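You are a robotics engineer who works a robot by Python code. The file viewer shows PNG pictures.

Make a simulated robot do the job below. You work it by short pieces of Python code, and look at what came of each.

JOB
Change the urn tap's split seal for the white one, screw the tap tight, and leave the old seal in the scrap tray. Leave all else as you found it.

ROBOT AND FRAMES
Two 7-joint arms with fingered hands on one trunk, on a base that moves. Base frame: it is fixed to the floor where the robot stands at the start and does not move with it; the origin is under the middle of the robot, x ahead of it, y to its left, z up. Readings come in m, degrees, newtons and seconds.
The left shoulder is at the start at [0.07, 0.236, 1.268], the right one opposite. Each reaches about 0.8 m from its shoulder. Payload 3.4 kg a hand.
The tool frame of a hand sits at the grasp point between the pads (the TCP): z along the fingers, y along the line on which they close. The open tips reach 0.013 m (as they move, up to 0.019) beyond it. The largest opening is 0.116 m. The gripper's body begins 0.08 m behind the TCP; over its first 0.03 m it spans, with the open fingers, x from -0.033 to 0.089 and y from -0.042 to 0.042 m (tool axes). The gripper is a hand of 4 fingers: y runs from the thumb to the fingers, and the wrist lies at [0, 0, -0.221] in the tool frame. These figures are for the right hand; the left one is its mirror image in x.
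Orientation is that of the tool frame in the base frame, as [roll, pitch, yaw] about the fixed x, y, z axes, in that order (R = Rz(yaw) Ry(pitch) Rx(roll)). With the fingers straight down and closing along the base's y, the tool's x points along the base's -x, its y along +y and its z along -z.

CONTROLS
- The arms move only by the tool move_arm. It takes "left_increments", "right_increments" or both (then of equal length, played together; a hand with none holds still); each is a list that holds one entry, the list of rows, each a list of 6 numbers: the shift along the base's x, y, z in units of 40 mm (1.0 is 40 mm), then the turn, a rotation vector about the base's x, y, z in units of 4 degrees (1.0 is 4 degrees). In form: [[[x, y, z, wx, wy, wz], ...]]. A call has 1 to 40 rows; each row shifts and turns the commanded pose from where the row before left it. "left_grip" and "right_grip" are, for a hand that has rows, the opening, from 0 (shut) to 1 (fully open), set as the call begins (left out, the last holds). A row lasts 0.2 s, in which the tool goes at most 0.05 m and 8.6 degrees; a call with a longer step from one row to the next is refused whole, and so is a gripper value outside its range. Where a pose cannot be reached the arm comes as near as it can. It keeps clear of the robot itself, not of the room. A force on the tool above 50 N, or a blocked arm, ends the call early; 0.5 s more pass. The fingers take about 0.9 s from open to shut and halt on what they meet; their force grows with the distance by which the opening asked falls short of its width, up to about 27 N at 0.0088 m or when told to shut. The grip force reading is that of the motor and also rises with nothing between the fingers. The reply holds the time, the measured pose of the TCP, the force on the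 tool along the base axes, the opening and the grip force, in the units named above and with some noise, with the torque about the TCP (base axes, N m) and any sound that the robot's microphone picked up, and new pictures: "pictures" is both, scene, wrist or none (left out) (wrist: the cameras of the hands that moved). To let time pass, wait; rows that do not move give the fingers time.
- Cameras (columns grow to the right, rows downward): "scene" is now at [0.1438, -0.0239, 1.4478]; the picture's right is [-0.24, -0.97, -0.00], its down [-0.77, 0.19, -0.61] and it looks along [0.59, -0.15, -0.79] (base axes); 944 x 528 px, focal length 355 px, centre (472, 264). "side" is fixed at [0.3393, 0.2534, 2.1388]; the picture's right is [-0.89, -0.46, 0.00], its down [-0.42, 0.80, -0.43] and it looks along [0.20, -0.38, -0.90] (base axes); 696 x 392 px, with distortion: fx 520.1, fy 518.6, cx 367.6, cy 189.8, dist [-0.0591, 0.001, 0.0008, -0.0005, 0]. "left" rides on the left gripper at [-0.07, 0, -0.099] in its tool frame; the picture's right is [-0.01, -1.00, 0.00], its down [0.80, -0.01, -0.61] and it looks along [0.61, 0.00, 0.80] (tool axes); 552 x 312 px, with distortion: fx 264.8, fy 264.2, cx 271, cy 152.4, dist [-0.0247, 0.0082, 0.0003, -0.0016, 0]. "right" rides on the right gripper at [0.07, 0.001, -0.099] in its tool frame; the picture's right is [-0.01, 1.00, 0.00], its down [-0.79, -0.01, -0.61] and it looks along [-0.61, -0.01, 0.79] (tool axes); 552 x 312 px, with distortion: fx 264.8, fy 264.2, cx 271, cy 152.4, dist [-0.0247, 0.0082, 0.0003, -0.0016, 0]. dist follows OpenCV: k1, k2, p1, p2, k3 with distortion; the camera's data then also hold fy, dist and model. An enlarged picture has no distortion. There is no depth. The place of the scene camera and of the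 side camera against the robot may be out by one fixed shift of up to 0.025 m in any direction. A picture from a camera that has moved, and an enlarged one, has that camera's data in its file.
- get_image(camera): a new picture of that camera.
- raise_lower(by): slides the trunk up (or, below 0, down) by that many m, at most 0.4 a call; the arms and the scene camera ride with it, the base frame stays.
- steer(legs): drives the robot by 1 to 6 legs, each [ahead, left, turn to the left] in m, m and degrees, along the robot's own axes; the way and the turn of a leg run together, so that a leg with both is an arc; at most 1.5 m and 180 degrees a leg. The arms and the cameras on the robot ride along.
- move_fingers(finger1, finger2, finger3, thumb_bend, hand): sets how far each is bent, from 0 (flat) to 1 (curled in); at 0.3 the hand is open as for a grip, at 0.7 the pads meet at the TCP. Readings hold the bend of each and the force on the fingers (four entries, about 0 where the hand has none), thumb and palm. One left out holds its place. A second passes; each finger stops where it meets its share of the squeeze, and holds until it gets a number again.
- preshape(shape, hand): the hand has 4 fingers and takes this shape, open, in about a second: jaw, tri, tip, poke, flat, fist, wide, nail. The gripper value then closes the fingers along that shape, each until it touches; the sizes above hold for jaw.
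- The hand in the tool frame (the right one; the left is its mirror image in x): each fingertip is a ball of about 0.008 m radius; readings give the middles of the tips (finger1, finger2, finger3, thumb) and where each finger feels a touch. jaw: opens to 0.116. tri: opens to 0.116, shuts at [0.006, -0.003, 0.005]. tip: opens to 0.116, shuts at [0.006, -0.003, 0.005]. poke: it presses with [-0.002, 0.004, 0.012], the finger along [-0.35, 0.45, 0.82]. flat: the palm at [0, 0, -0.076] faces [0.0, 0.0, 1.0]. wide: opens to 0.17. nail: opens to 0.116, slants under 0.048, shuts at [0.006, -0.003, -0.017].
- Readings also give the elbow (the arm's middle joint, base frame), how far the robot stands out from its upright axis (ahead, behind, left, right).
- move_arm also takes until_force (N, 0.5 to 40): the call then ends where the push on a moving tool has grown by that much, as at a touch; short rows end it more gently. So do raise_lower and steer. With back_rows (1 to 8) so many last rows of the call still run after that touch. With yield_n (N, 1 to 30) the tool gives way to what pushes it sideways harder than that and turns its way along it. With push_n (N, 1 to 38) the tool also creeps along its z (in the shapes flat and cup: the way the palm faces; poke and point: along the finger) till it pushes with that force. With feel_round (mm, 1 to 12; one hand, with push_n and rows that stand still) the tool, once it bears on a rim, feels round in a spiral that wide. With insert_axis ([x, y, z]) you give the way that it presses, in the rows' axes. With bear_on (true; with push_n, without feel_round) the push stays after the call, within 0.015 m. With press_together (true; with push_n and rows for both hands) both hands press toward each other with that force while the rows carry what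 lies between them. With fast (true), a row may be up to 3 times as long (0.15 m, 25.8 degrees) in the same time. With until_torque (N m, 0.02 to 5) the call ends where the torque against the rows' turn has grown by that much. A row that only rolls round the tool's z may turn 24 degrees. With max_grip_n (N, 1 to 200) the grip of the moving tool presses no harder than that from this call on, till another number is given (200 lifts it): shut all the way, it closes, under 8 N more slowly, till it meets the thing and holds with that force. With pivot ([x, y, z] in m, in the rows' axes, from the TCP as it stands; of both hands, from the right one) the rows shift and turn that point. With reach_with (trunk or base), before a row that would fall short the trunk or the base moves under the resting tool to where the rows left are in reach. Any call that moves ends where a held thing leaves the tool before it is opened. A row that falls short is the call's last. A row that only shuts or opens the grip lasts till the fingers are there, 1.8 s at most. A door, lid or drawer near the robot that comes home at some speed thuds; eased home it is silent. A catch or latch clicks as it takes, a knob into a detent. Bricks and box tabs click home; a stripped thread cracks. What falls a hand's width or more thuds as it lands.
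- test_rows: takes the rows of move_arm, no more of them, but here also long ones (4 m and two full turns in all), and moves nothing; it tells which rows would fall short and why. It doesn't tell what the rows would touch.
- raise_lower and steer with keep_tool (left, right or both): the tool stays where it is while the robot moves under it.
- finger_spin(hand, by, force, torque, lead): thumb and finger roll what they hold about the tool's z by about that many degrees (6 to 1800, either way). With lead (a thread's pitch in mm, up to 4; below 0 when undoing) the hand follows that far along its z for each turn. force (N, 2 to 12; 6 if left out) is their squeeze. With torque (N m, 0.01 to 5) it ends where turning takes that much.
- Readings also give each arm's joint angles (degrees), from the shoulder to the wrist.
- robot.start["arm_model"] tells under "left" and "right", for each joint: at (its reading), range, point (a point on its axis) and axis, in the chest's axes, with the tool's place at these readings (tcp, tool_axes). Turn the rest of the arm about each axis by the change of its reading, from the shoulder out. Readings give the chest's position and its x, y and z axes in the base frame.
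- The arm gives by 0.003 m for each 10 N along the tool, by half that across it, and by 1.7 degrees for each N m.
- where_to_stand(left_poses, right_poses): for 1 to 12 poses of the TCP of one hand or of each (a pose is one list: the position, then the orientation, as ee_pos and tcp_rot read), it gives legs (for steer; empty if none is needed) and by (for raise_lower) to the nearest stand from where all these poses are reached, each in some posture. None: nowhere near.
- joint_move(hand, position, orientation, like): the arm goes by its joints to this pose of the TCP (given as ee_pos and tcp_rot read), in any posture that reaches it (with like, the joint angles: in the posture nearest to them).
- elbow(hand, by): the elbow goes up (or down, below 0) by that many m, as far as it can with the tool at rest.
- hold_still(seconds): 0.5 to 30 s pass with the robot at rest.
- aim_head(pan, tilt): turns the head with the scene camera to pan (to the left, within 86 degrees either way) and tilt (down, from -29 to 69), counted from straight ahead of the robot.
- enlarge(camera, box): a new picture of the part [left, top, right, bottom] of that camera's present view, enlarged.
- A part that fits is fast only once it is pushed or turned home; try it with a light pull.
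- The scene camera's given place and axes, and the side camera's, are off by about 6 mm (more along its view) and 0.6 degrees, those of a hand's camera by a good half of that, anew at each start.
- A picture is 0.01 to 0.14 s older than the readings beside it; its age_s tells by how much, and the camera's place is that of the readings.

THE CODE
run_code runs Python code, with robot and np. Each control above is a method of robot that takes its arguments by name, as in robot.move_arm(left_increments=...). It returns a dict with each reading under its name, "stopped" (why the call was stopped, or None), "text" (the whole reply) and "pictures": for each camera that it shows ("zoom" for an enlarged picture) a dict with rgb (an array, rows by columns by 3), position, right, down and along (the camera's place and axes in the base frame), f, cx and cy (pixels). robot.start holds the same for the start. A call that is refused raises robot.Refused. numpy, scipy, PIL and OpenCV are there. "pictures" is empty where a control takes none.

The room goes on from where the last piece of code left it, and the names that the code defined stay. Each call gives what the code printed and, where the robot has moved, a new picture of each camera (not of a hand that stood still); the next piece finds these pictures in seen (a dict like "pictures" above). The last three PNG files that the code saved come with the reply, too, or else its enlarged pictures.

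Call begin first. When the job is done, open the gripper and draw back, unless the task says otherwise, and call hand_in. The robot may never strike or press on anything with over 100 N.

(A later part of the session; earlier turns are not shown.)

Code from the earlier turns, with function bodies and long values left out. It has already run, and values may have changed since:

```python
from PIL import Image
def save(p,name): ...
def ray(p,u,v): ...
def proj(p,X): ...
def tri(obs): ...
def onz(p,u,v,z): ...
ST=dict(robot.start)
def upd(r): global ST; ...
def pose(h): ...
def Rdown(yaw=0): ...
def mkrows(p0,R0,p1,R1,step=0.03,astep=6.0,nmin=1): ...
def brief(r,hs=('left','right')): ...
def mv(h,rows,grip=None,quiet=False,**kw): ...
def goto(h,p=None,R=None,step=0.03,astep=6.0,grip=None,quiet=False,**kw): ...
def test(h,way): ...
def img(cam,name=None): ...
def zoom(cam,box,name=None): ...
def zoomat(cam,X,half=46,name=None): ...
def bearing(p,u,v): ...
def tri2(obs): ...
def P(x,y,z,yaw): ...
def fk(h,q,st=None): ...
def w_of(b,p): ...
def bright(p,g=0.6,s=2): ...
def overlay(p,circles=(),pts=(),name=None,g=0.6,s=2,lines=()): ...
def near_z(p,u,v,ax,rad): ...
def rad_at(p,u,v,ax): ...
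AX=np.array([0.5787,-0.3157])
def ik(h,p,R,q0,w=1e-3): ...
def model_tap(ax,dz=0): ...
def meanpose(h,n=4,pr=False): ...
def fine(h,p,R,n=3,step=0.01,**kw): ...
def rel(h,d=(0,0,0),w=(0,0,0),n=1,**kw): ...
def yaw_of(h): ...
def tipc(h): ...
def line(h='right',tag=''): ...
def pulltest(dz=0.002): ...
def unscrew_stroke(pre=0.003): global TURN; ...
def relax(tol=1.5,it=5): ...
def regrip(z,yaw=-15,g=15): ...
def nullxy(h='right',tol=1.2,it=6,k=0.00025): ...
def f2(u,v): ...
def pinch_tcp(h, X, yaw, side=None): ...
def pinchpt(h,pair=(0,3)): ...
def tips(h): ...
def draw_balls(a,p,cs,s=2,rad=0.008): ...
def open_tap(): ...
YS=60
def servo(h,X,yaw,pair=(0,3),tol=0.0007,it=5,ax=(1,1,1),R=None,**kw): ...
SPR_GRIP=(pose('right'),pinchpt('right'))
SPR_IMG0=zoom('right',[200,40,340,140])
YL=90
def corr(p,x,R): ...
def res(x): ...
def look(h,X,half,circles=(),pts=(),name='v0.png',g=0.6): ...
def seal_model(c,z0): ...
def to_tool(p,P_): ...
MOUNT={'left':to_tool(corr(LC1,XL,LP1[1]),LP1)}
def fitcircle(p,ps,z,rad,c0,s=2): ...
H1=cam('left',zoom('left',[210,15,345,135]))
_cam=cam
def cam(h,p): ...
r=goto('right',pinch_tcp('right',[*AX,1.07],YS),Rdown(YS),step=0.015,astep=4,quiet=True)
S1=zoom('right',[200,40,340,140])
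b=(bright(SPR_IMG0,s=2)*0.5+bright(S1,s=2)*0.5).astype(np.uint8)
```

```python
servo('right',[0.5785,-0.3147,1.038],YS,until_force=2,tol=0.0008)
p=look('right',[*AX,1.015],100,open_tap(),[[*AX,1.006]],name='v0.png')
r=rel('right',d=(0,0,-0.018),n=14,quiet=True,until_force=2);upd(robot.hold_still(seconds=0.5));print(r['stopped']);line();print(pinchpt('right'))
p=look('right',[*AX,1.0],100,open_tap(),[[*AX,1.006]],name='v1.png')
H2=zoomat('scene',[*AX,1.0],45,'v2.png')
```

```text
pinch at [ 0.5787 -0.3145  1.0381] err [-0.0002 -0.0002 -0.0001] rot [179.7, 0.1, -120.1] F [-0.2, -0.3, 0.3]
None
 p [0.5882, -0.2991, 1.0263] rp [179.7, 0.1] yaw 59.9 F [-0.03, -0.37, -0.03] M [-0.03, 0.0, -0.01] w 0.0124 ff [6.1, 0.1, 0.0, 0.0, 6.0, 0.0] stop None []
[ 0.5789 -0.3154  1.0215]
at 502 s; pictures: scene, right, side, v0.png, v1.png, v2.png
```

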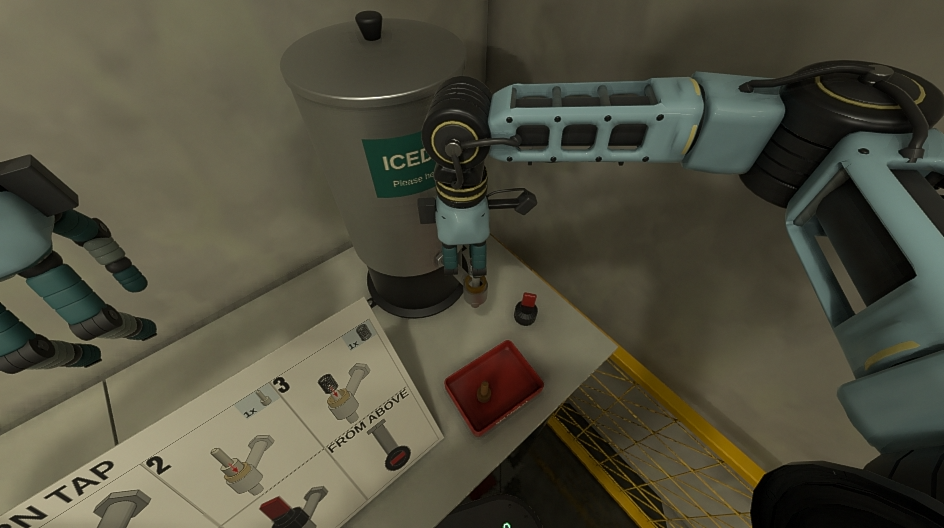

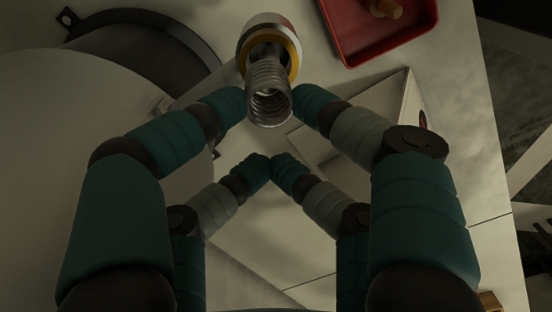

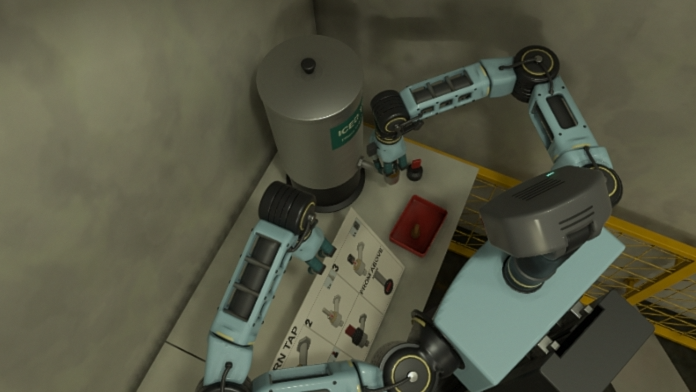

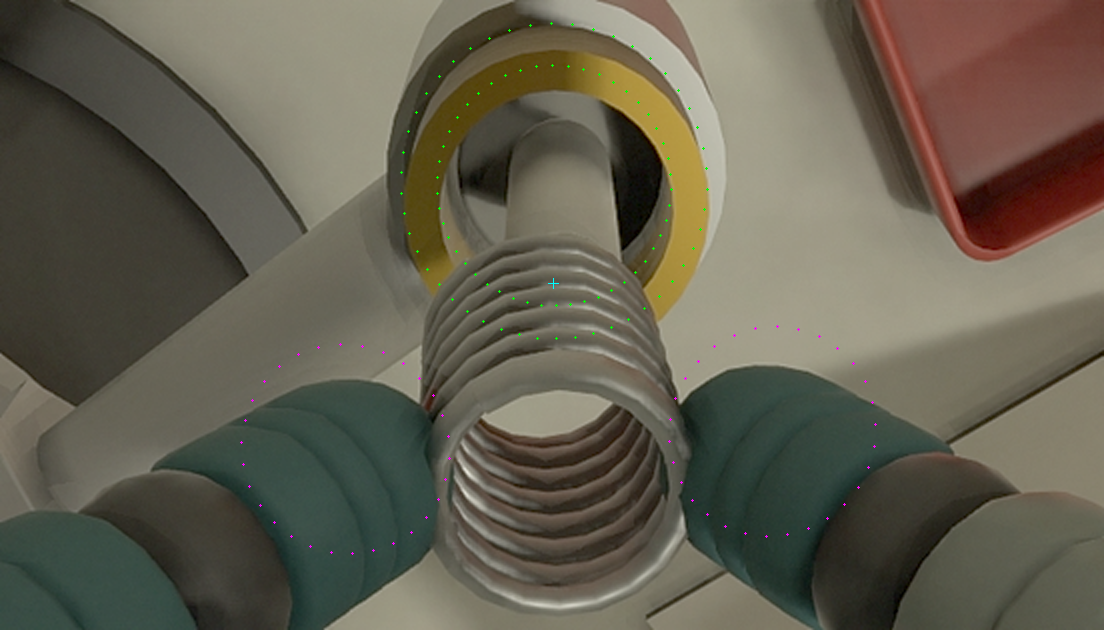

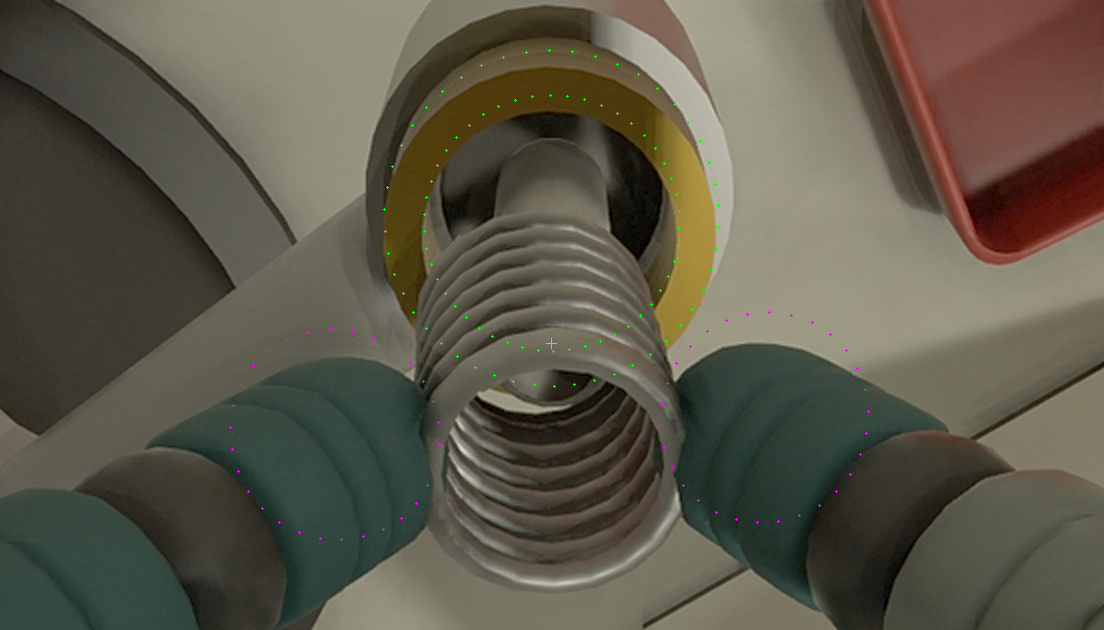

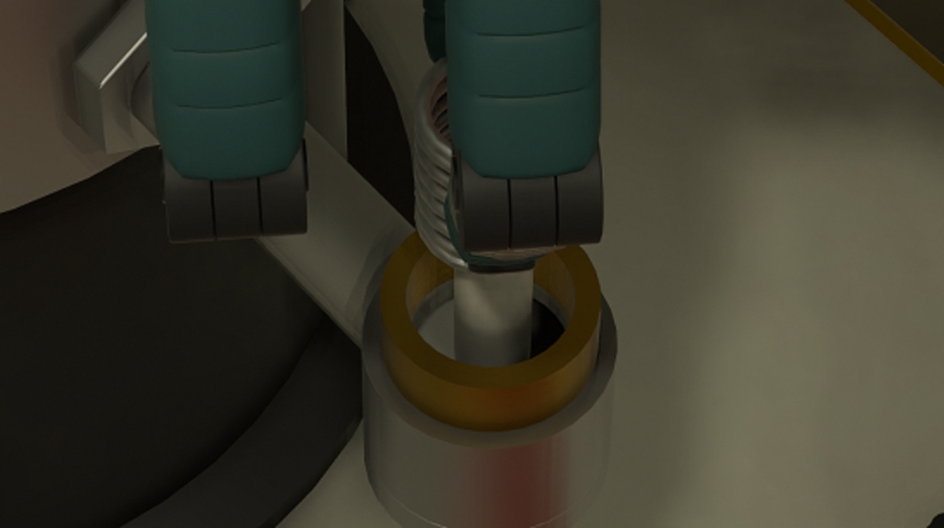

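```python
r=rel('right',d=(-0.0003,-0.0005,-0.016),n=12,quiet=True,until_force=2);upd(robot.hold_still(seconds=0.5));print(r['stopped']);line();print(pinchpt('right'))
p=look('right',[*AX,0.99],100,name='v0.png')
if not r['stopped']:
    r=rel('right',d=(0,0,-0.0195),n=18,quiet=True,until_force=2);upd(robot.hold_still(seconds=0.5));print(r['stopped']);line();print(pinchpt('right'))
p=look('right',[*AX,0.99],100,name='v1.png')
H2=zoomat('scene',[*AX,1.0],45,'v2.png')
```

```text
None
 p [0.5888, -0.2993, 1.0098] rp [179.7, 0.1] yaw 59.9 F [-0.08, 0.23, 0.18] M [0.03, -0.01, -0.01] w 0.0116 ff [5.2, 0.0, 0.0, 0.0, 5.2, 0.0] stop None []
[ 0.5798 -0.3163  1.0057]
stopped in row 6 (right hand): the force on the tool changed by as much as was asked; the commanded pose now lies on the row's line, as far along as the tool got
 p [0.5882, -0.2991, 1.0066] rp [179.8, 0.0] yaw 59.9 F [0.27, -0.33, 1.49] M [-0.05, 0.01, 0.0] w 0.0116 ff [5.5, 0.0, 0.0, 0.0, 5.7, 0.0] stop None []
[ 0.5792 -0.3161  1.0025]
at 508 s; pictures: scene, right, side, v0.png, v1.png, v2.png
```

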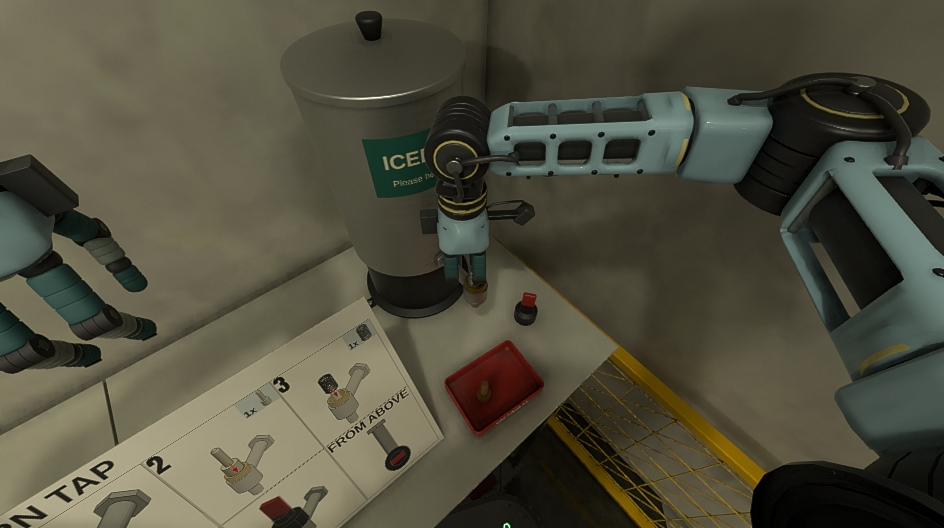

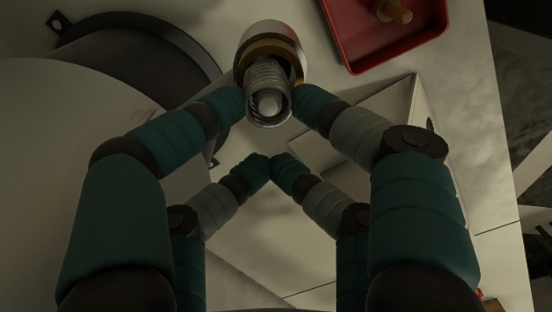

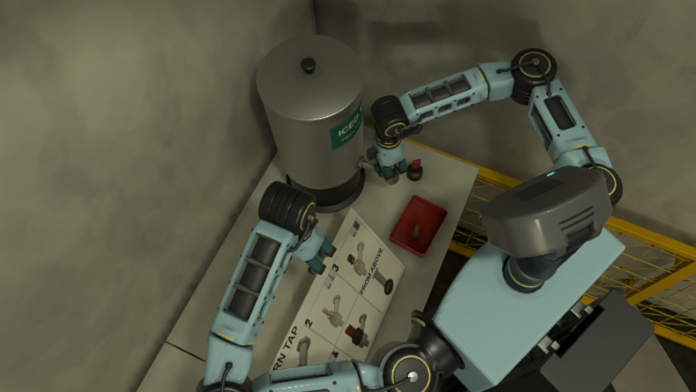

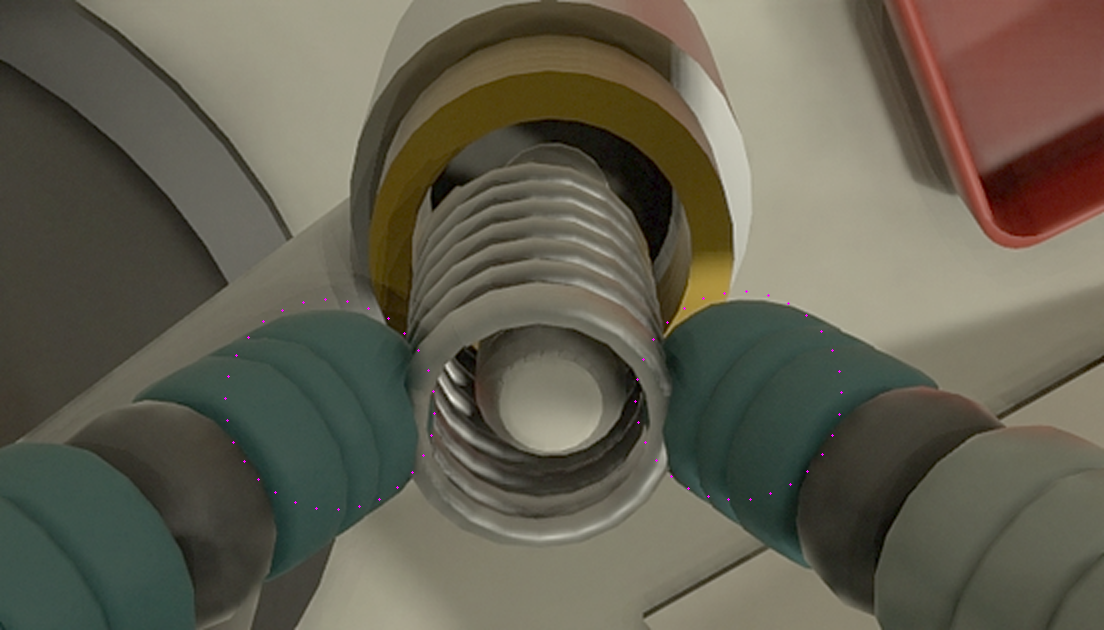

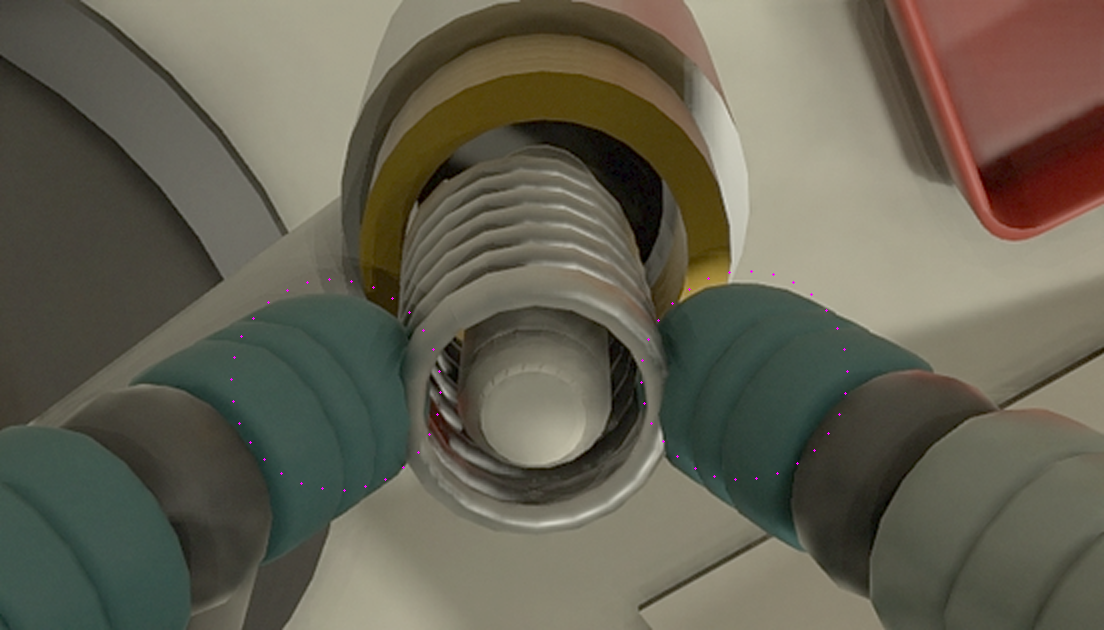

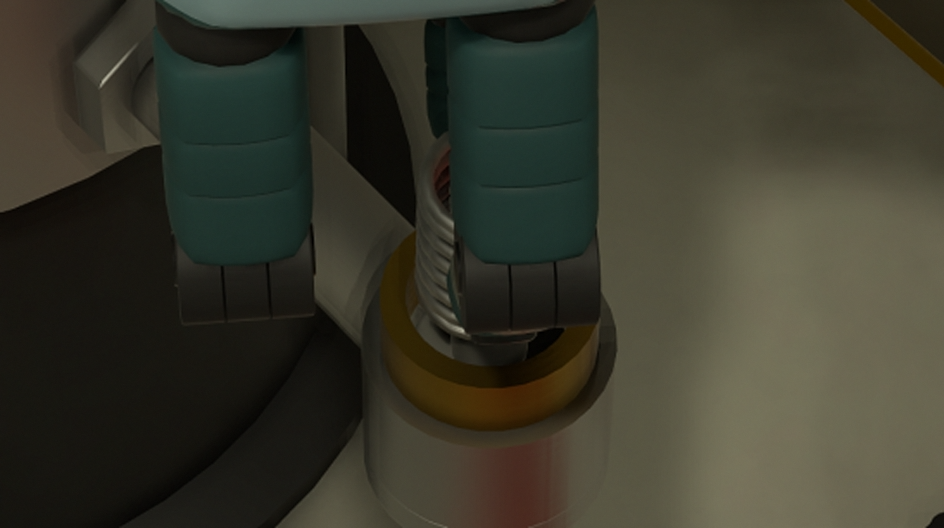

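```python
rel('right',d=(0,0,0.003),n=2,quiet=True)
rel('right',d=(-0.0017,0.001,0.0),n=2,quiet=True);upd(robot.hold_still(seconds=0.5));line();print(pinchpt('right'))
p=look('right',[*AX,0.99],100,name='v0.png')
r=rel('right',d=(0,0,-0.010),n=10,quiet=True,until_force=2);upd(robot.hold_still(seconds=0.5));print(r['stopped']);line();print(pinchpt('right'))
p=look('right',[*AX,0.99],100,name='v1.png')
```

```text
p [0.5878, -0.2973, 1.0101] rp [179.7, 0.1] yaw 59.9 F [-0.19, -0.5, -0.36] M [0.0, 0.02, -0.02] w 0.0125 ff [6.1, 0.0, 0.0, 0.0, 6.2, 0.0] stop None []
[ 0.5782 -0.3138  1.0055]
None
 p [0.5872, -0.2968, 0.9998] rp [179.7, 0.1] yaw 59.9 F [-0.02, -0.16, -0.19] M [-0.01, 0.02, 0.02] w 0.0139 ff [5.4, 0.0, 0.0, 0.0, 5.6, 0.0] stop None []
[ 0.5787 -0.3137  0.996 ]
at 513 s; pictures: scene, right, side, v0.png, v1.png
```

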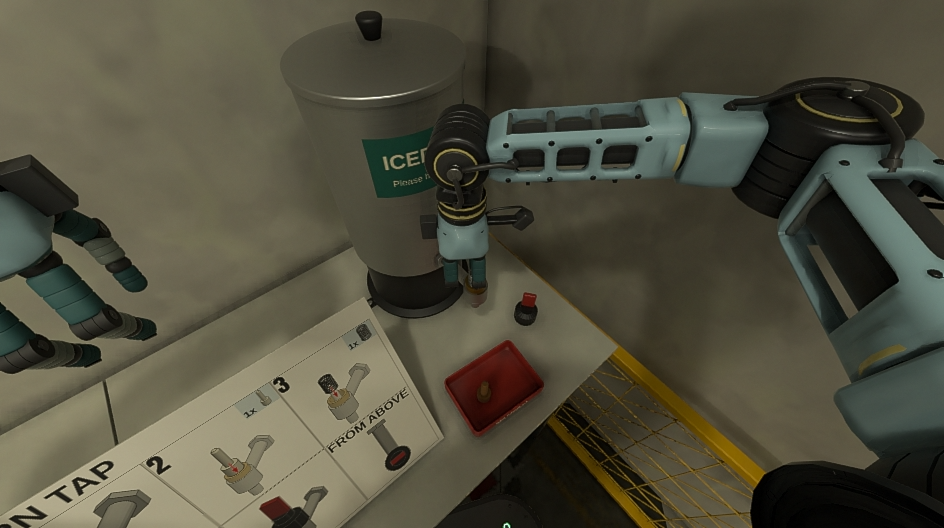

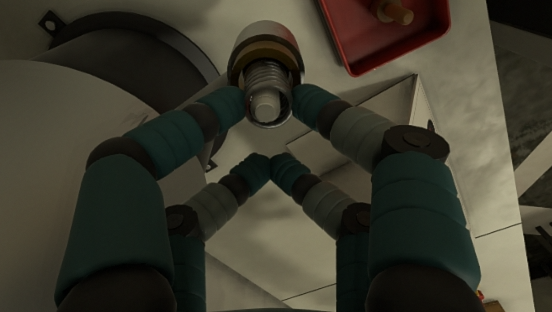

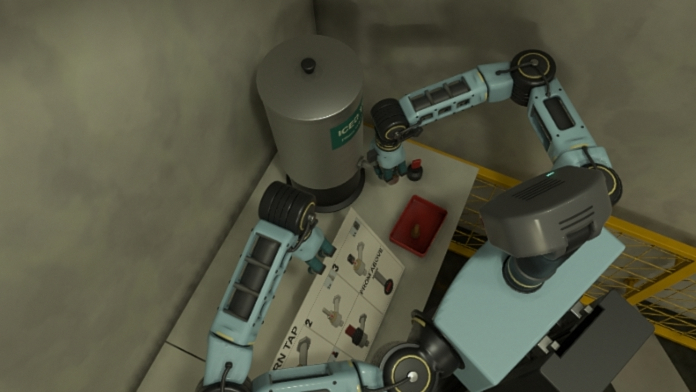

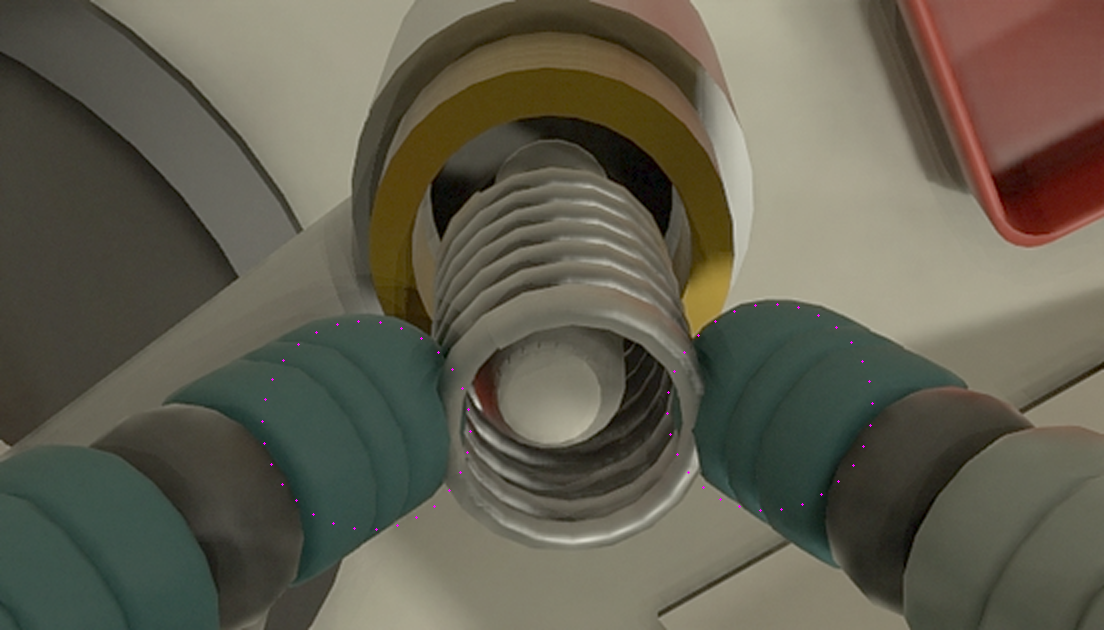

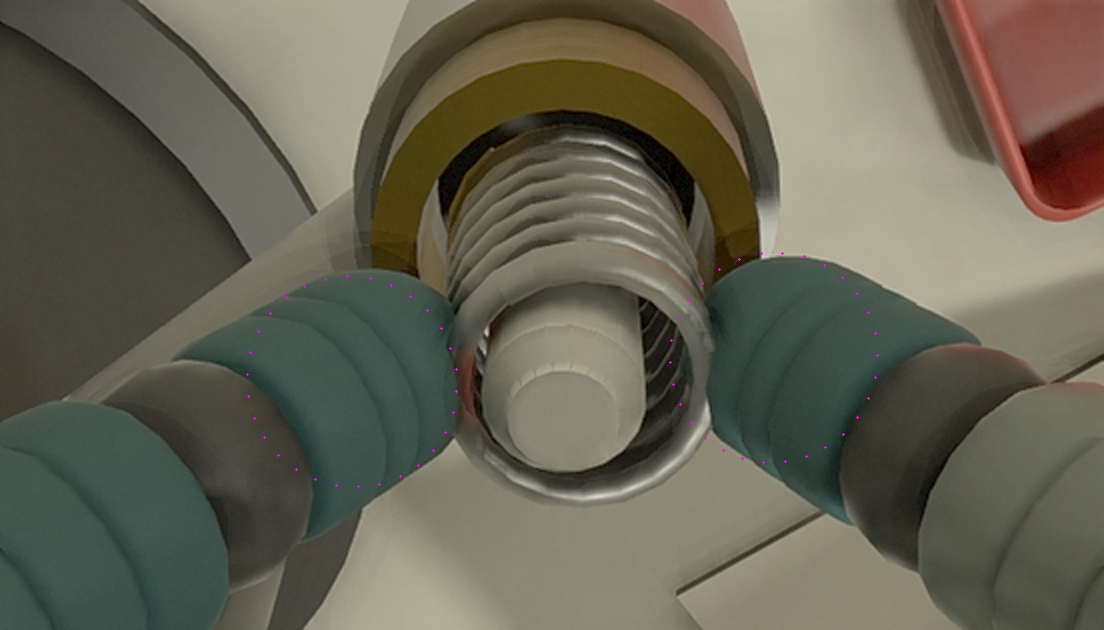

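```python
r=rel('right',d=(0.0007,-0.0005,-0.003),n=3,quiet=True,until_force=2)
r=rel('right',d=(0,0,-0.007),n=9,quiet=True,until_force=2);upd(robot.hold_still(seconds=0.5));print(r['stopped']);line();print(pinchpt('right'))
p=look('right',[*AX,0.99],100,name='v1.png')
```

```text
stopped in row 9 (right hand): the force on the tool changed by as much as was asked; the commanded pose now lies on the row's line, as far along as the tool got
 p [0.5883, -0.2976, 0.9924] rp [179.7, 0.1] yaw 59.9 F [0.27, 0.26, 0.26] M [0.0, 0.0, 0.0] w 0.0139 ff [5.9, 0.0, 0.0, 0.0, 5.9, 0.0] stop None []
[ 0.5798 -0.3145  0.9886]
at 517 s; pictures: scene, right, side, v1.png
```

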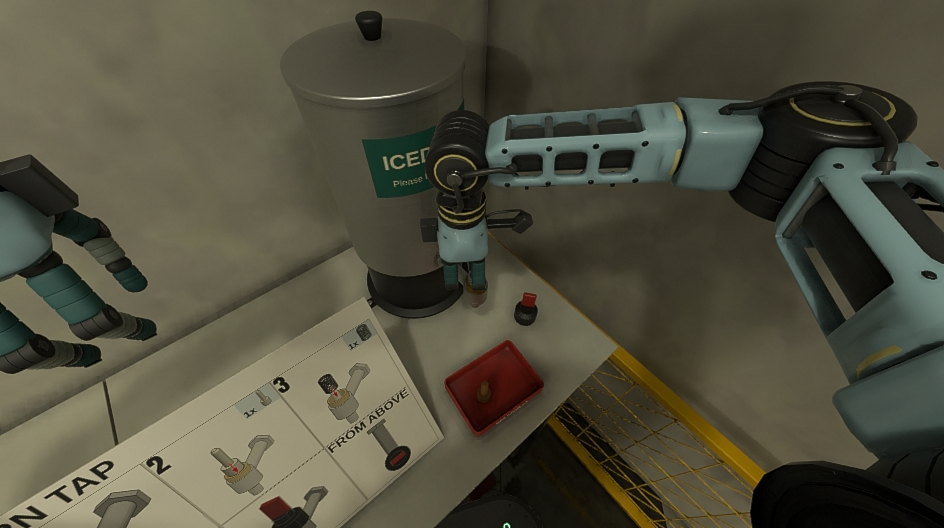

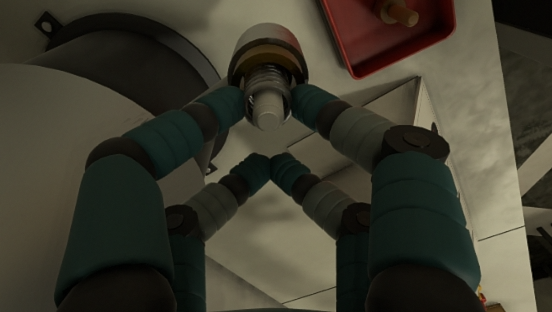

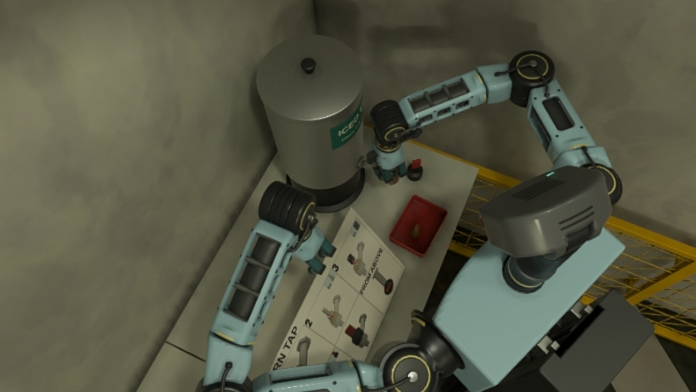

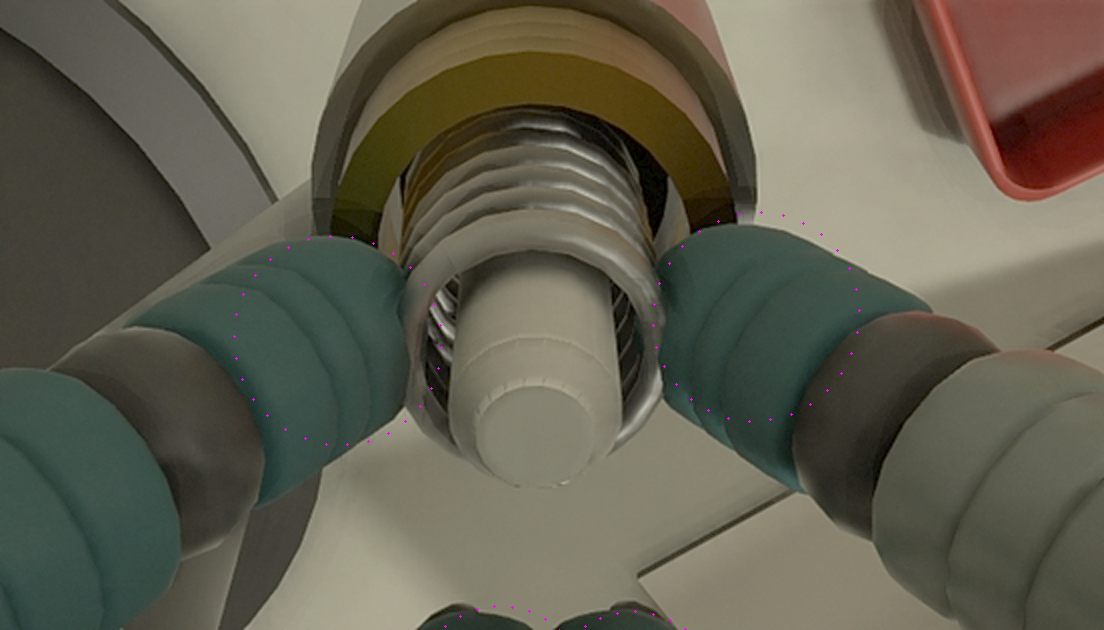

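```python
rel('right',n=2,grip=0.24,quiet=True);rel('right',n=1,grip=0.38,quiet=True);line()
rel('right',d=(0,0,0.03),n=8,quiet=True,until_force=3)
rel('right',d=(0,0,0.04),n=3,quiet=True)
a=np.radians(75)
goto('right',[AX[0]-0.08*np.cos(a),AX[1]-0.08*np.sin(a),1.06],Rdown(75),quiet=True)
upd(robot.preshape(shape='jaw',hand='right'))
goto('right',[0.5594,-0.3878,0.9857],Rdown(75),grip=0.8,step=0.015,quiet=True)
upd(robot.hold_still(seconds=0.5));line()
p=zoomat('right',[*AX,0.985],70);overlay(p,[],[[*AX,z] for z in (0.97,0.98,0.99,1.0,1.01)],name='v0.png')
zoomat('scene',[*AX,0.995],60,'v1.png');
```

```text
p [0.5883, -0.2976, 0.9924] rp [179.7, 0.1] yaw 59.9 F [0.03, -0.03, -0.09] M [0.03, 0.0, 0.0] w 0.0445 ff [0.1, 0.0, 0.0, 0.0, 0.0, 0.0] stop None []
 p [0.558, -0.3893, 0.9861] rp [-179.9, 0.1] yaw 75.4 F [0.19, 0.12, -0.25] M [0.01, 0.03, 0.0] w 0.0925 ff [0.0, 0.0, 0.0, 0.0, 0.0, 0.0] stop None []
at 526 s; pictures: scene, right, side, v0.png, v1.png
```

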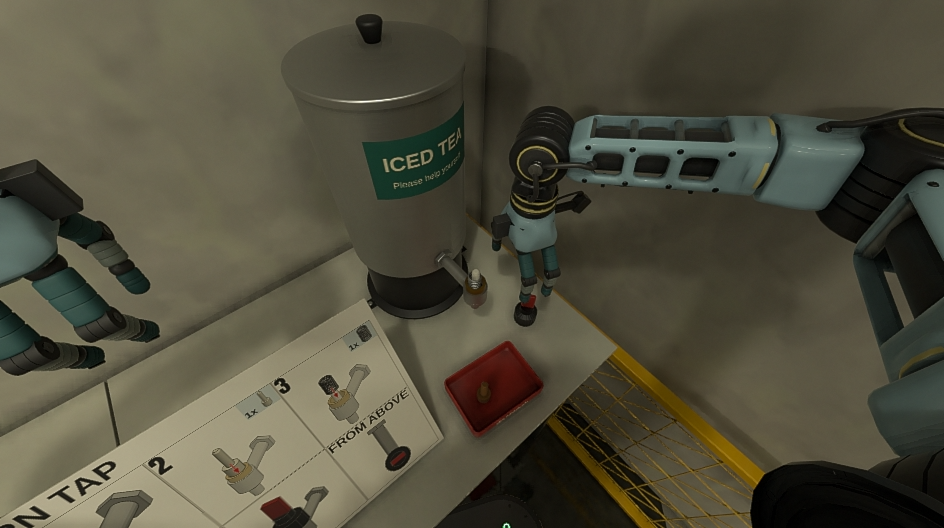

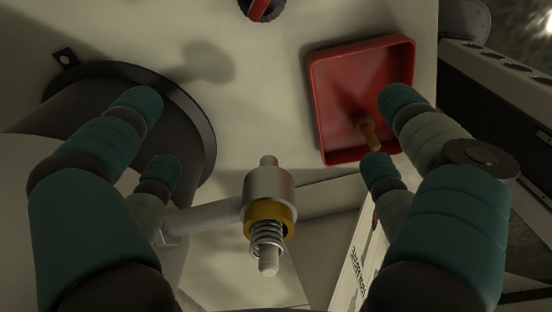

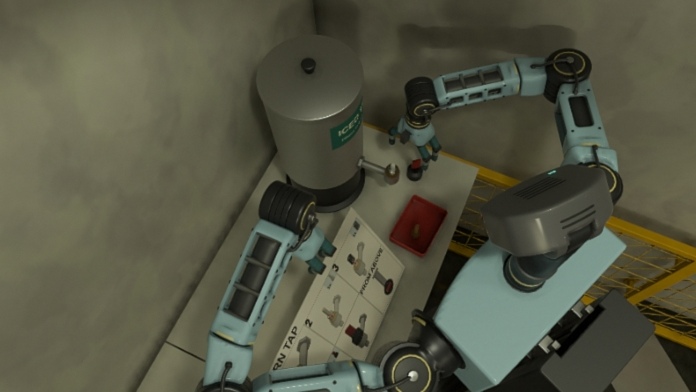

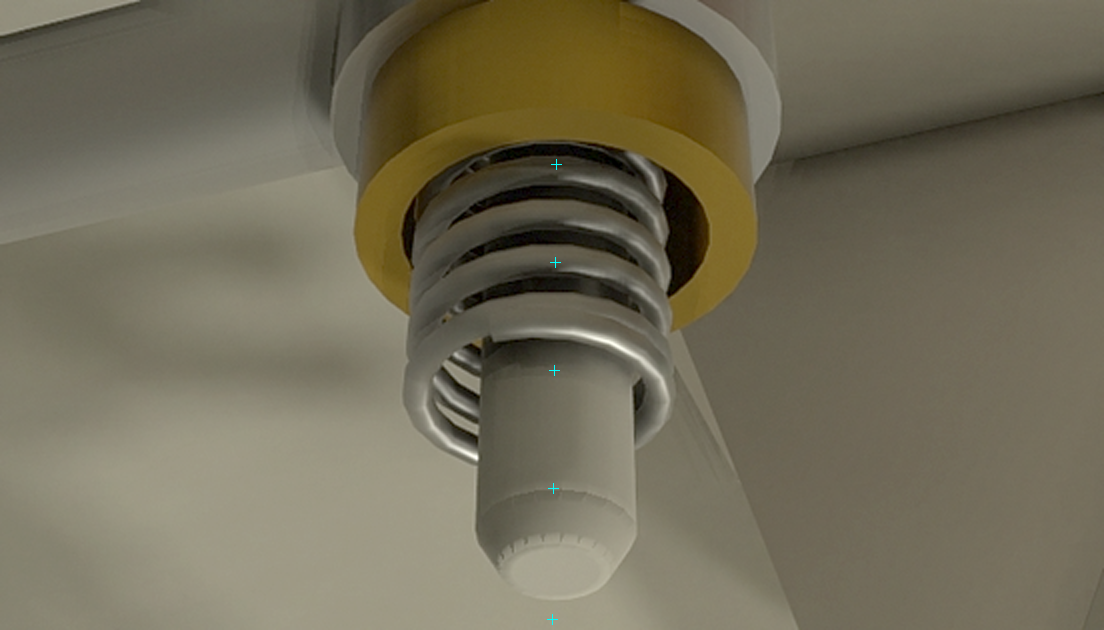

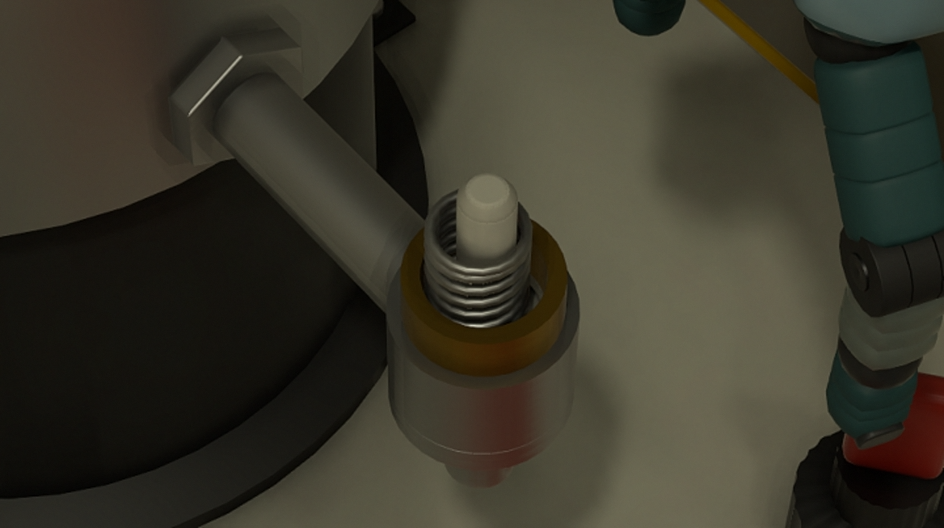

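```python
BP=np.array([0.5553,-0.4281]);YB=67
goto('right',[*BP,0.985],Rdown(YB),grip=0.6,step=0.015,quiet=True)
r=goto('right',[*BP,0.885],Rdown(YB),step=0.015,quiet=True,until_force=4);upd(robot.hold_still(seconds=0.5));line()
mt=lambda ax,z0:[([*ax,z0],.023),([*ax,z0+.0265],.023),([*ax,z0+.0445],.0135)]
p=look('right',[*BP,0.83],100,mt(BP,0.783),[[*BP,0.865]],name='v0.png')
servo('right',[*BP,0.7975],YB,pair=(0,1,2,3),until_force=3,tol=0.001);line()
p=look('right',[*BP,0.81],200,mt(BP,0.783),[[*BP,0.865]],name='v1.png')
```

```text
p [0.5539, -0.4281, 0.8847] rp [-179.8, 0.0] yaw 67.0 F [-0.08, 0.55, 0.09] M [-0.01, -0.02, 0.01] w 0.0702 ff [0.1, 0.0, 0.0, 0.0, 0.0, 0.0] stop None []
stopped in row 19 (right hand): the force on the tool changed by as much as was asked; the commanded pose now lies on the row's line, as far along as the tool got
pinch at [ 0.5534 -0.4273  0.8148] err [ 0.0019 -0.0008 -0.0173] rot [-179.7, 0.0, -113.0] F [0.1, 0.9, -0.6]
 p [0.5534, -0.427, 0.8199] rp [-179.7, 0.0] yaw 67.0 F [0.1, 0.9, -0.6] M [0.0, 0.04, -0.02] w 0.0691 ff [0.0, 0.0, 0.1, 0.0, 0.1, 0.1] stop stopped in row 19 (right hand): the force on the tool changed by as much as was asked; the commanded pose now lies on the row's line, as far along as the tool got []
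at 536 s; pictures: scene, right, side, v0.png, v1.png
```

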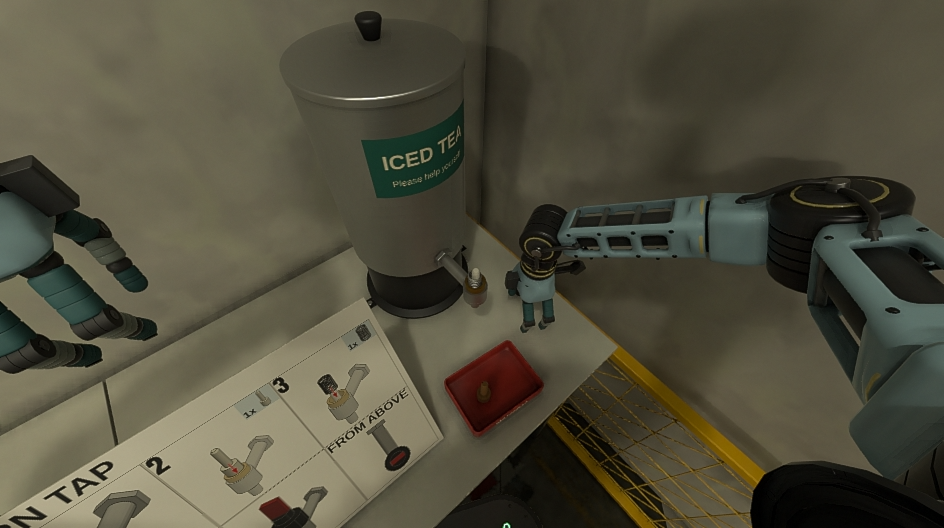

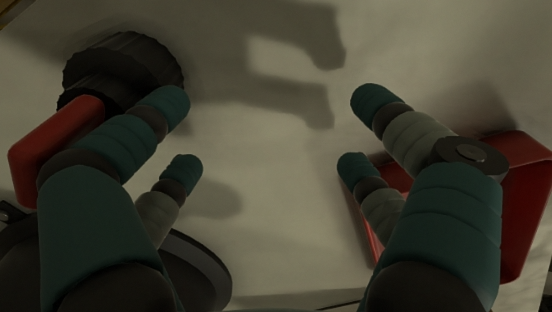

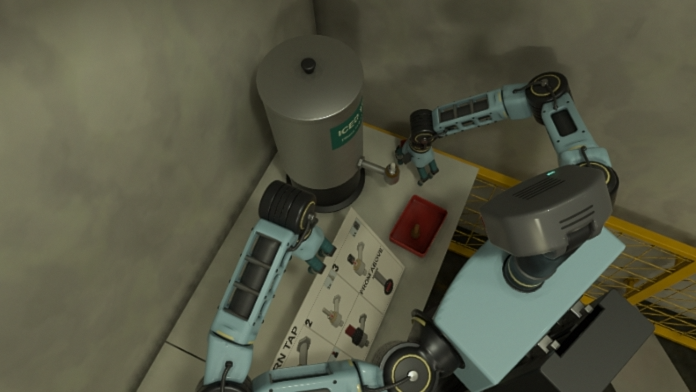

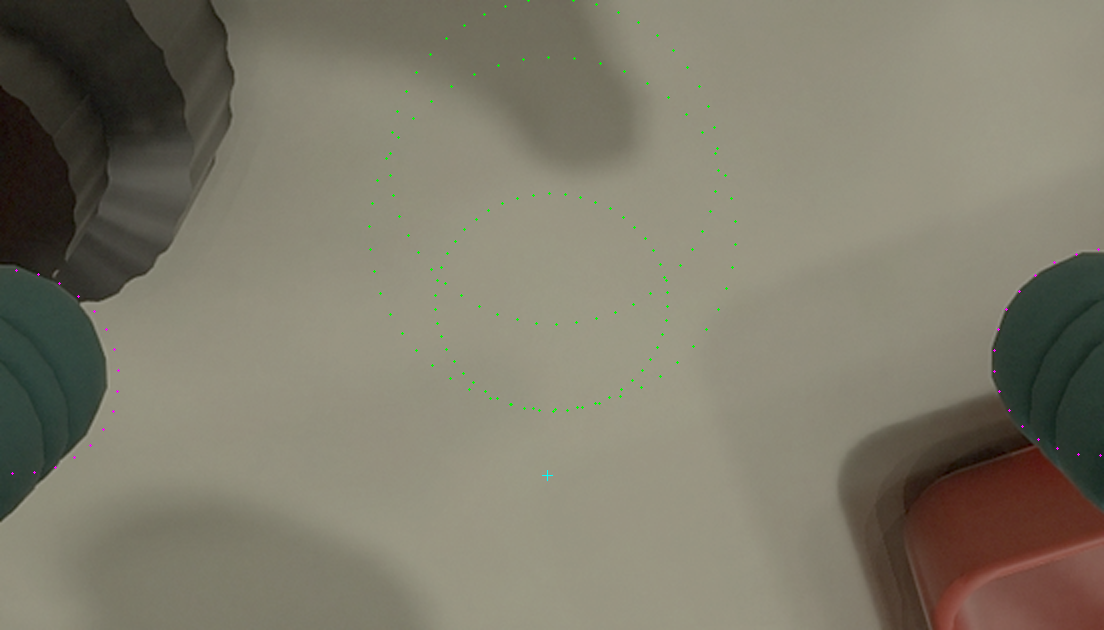

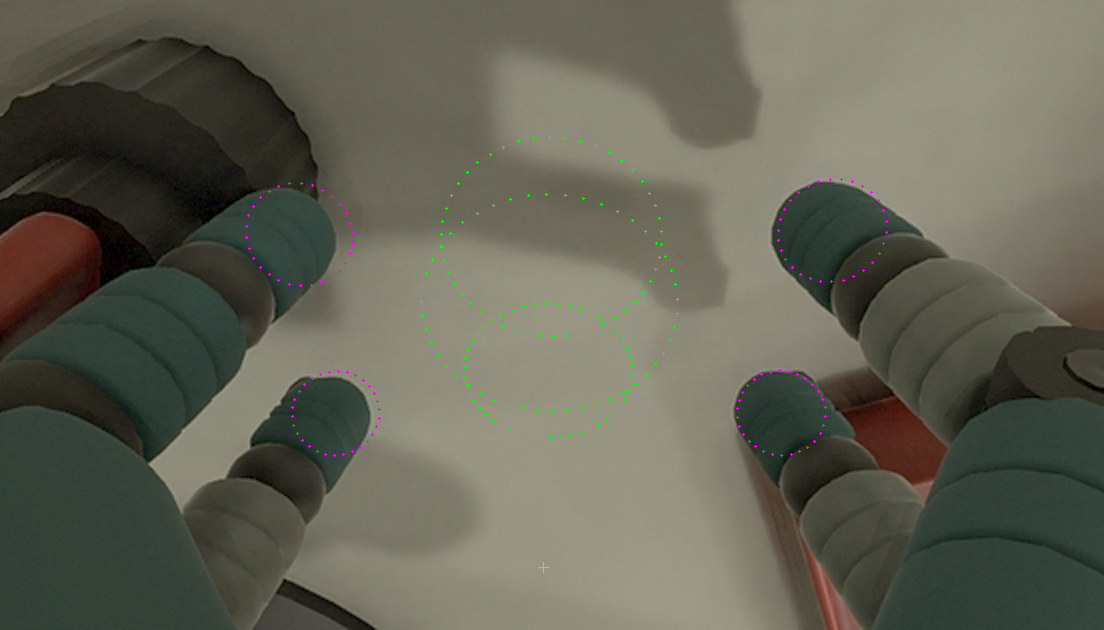

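```python
pr=img('right')
print('tray corner pred',proj(pr,[0.515,-0.354,0.80]),'bolt pred',proj(pr,[0.7853,-0.4255,0.7908]))
print('bonnet bottom near edge',onz(pr,130,32,0.783),onz(pr,184,75,0.783),'tab',ray(pr,25,175))
zoomat('side',[0.58,-0.43,0.85],55,'v0.png');zoomat('scene',[0.58,-0.43,0.85],70,'v1.png');zoomat('left',[0.58,-0.43,0.85],60,'v2.png')
print(ST['text'])
```

```text
tray corner pred [372.9533 192.001 ] bolt pred [ -0.9105 219.2178]
bonnet bottom near edge [ 0.6012 -0.4916  0.783 ] [ 0.5895 -0.4629  0.783 ] tab (array([ 0.5255, -0.4922,  0.9192]), array([ 0.8256,  0.1777, -0.5356]))
t: 536.3
left_ee_pos: [0.6, 0.0286, 1.1921]
left_tcp_rot: [179.8, -0.3, -89.9]
left_ft_force: [0.7, -0.4, -0.8]
left_moment: [-0.02, -0.03, 0.0]
left_grip_width: 0.0379
left_grip_force: 0.1
left_shape: tip
left_bend: [0.57, 0.57, 0.57, 0.57]
left_finger forces: [0.0, 0.0, 0.1, 0.1, 0.0, 0.0]
left_fingertips: [[-0.0187, 0.0261, 0.0041], [0.0183, 0.0276, 0.0039], [0.0189, -0.0256, 0.0035], [-0.0182, -0.0254, 0.0039]]
left_joint angles: [105.4, 64.0, -76.8, 125.2, -68.0, 107.3, 85.9]
left_elbow: [0.5497, 0.3151, 1.3122]
right_ee_pos: [0.5534, -0.427, 0.8199]
right_tcp_rot: [-179.7, 0.0, -113.0]
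right_ft_force: [0.1, 0.9, -0.6]
right_moment: [0.0, 0.04, -0.02]
right_grip_width: 0.0691
right_grip_force: 0.0
right_shape: jaw
right_bend: [0.46, 0.47, 0.46, 0.46]
right_finger forces: [0.0, 0.0, 0.1, 0.0, 0.1, 0.1]
right_fingertips: [[0.0192, 0.0427, 0.0049], [-0.0186, 0.0416, 0.0049], [-0.0187, -0.0432, 0.0055], [0.019, -0.0415, 0.005]]
right_joint angles: [71.7, 44.2, -105.7, 88.1, -104.3, 61.3, 52.1]
right_elbow: [0.3032, -0.5297, 1.1923]
right joints allow a turn about the tool's z of: [120.0, -220.0]
trunk travel left (down, up): [-0.775, 0.165]
robot x, y, heading: [0.196, -0.0534, -20.2]
stands out: [0.539, 0.263, 0.536, 0.479]
chest position: [0.1948, -0.0543, 1.2675]
chest axes: [[0.9375, -0.348, -0.0029], [0.348, 0.9375, 0.0001], [0.0027, -0.0011, 1.0]]
head pan, tilt: [-15.1, 52.0]
stopped in row 19 (right hand): the force on the tool changed by as much as was asked; the commanded pose now lies on the row's line, as far along as the tool got
at 536 s; pictures: v0.png, v1.png, v2.png
```

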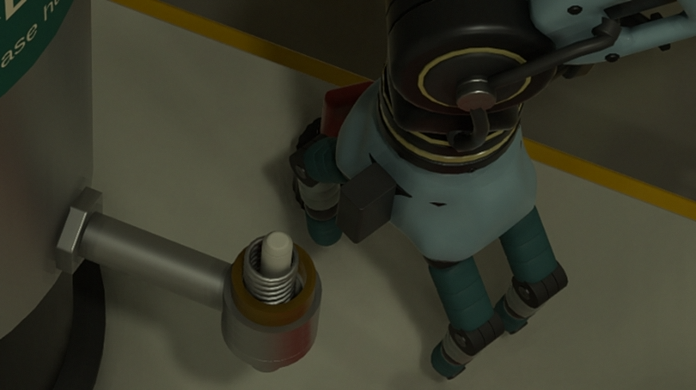

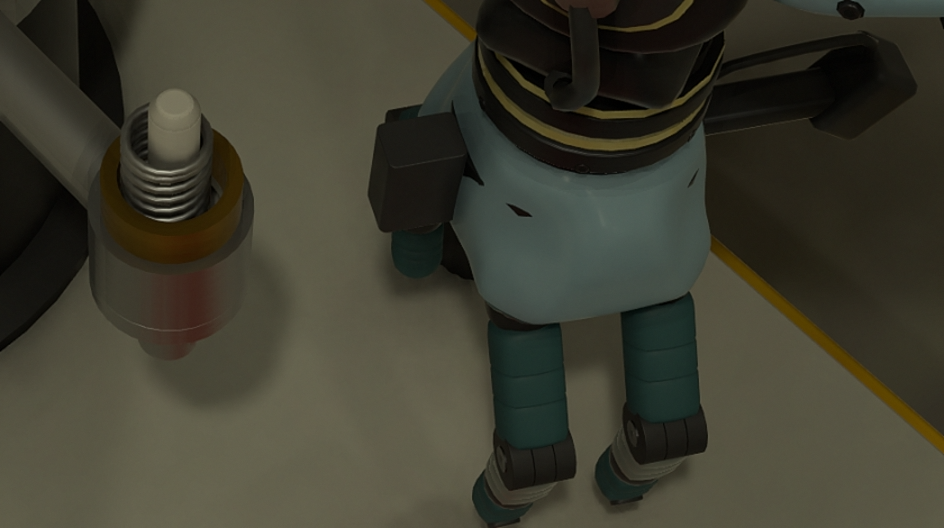

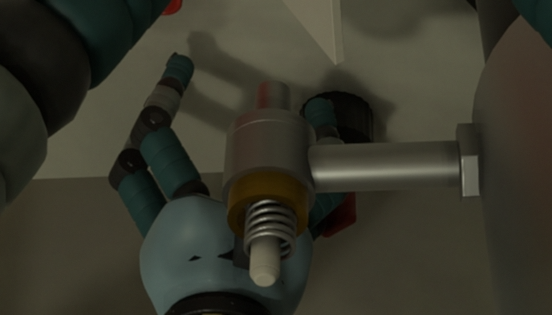

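```python
rel('right',d=(-0.006,0.003,0.01),n=3,quiet=True,until_force=3)
r=rel('right',d=(0,0,0.085),n=10,quiet=True,until_force=3);upd(robot.hold_still(seconds=1.0));line()
B1=zoomat('right',[0.61,-0.473,0.82],90);overlay(B1,mt([0.61,-0.473],0.783),[[0.61,-0.473,0.865]],name='v0.png')
zoomat('side',[0.58,-0.43,0.85],55,'v1.png');zoomat('scene',[0.58,-0.43,0.85],70,'v2.png');
```

```text
p [0.5466, -0.4238, 0.9143] rp [-179.7, 0.1] yaw 67.0 F [-0.02, -0.17, -0.05] M [0.01, 0.01, 0.02] w 0.0692 ff [0.1, 0.0, 0.1, 0.0, 0.0, 0.0] stop None []
at 542 s; pictures: scene, right, side, v0.png, v1.png, v2.png
```

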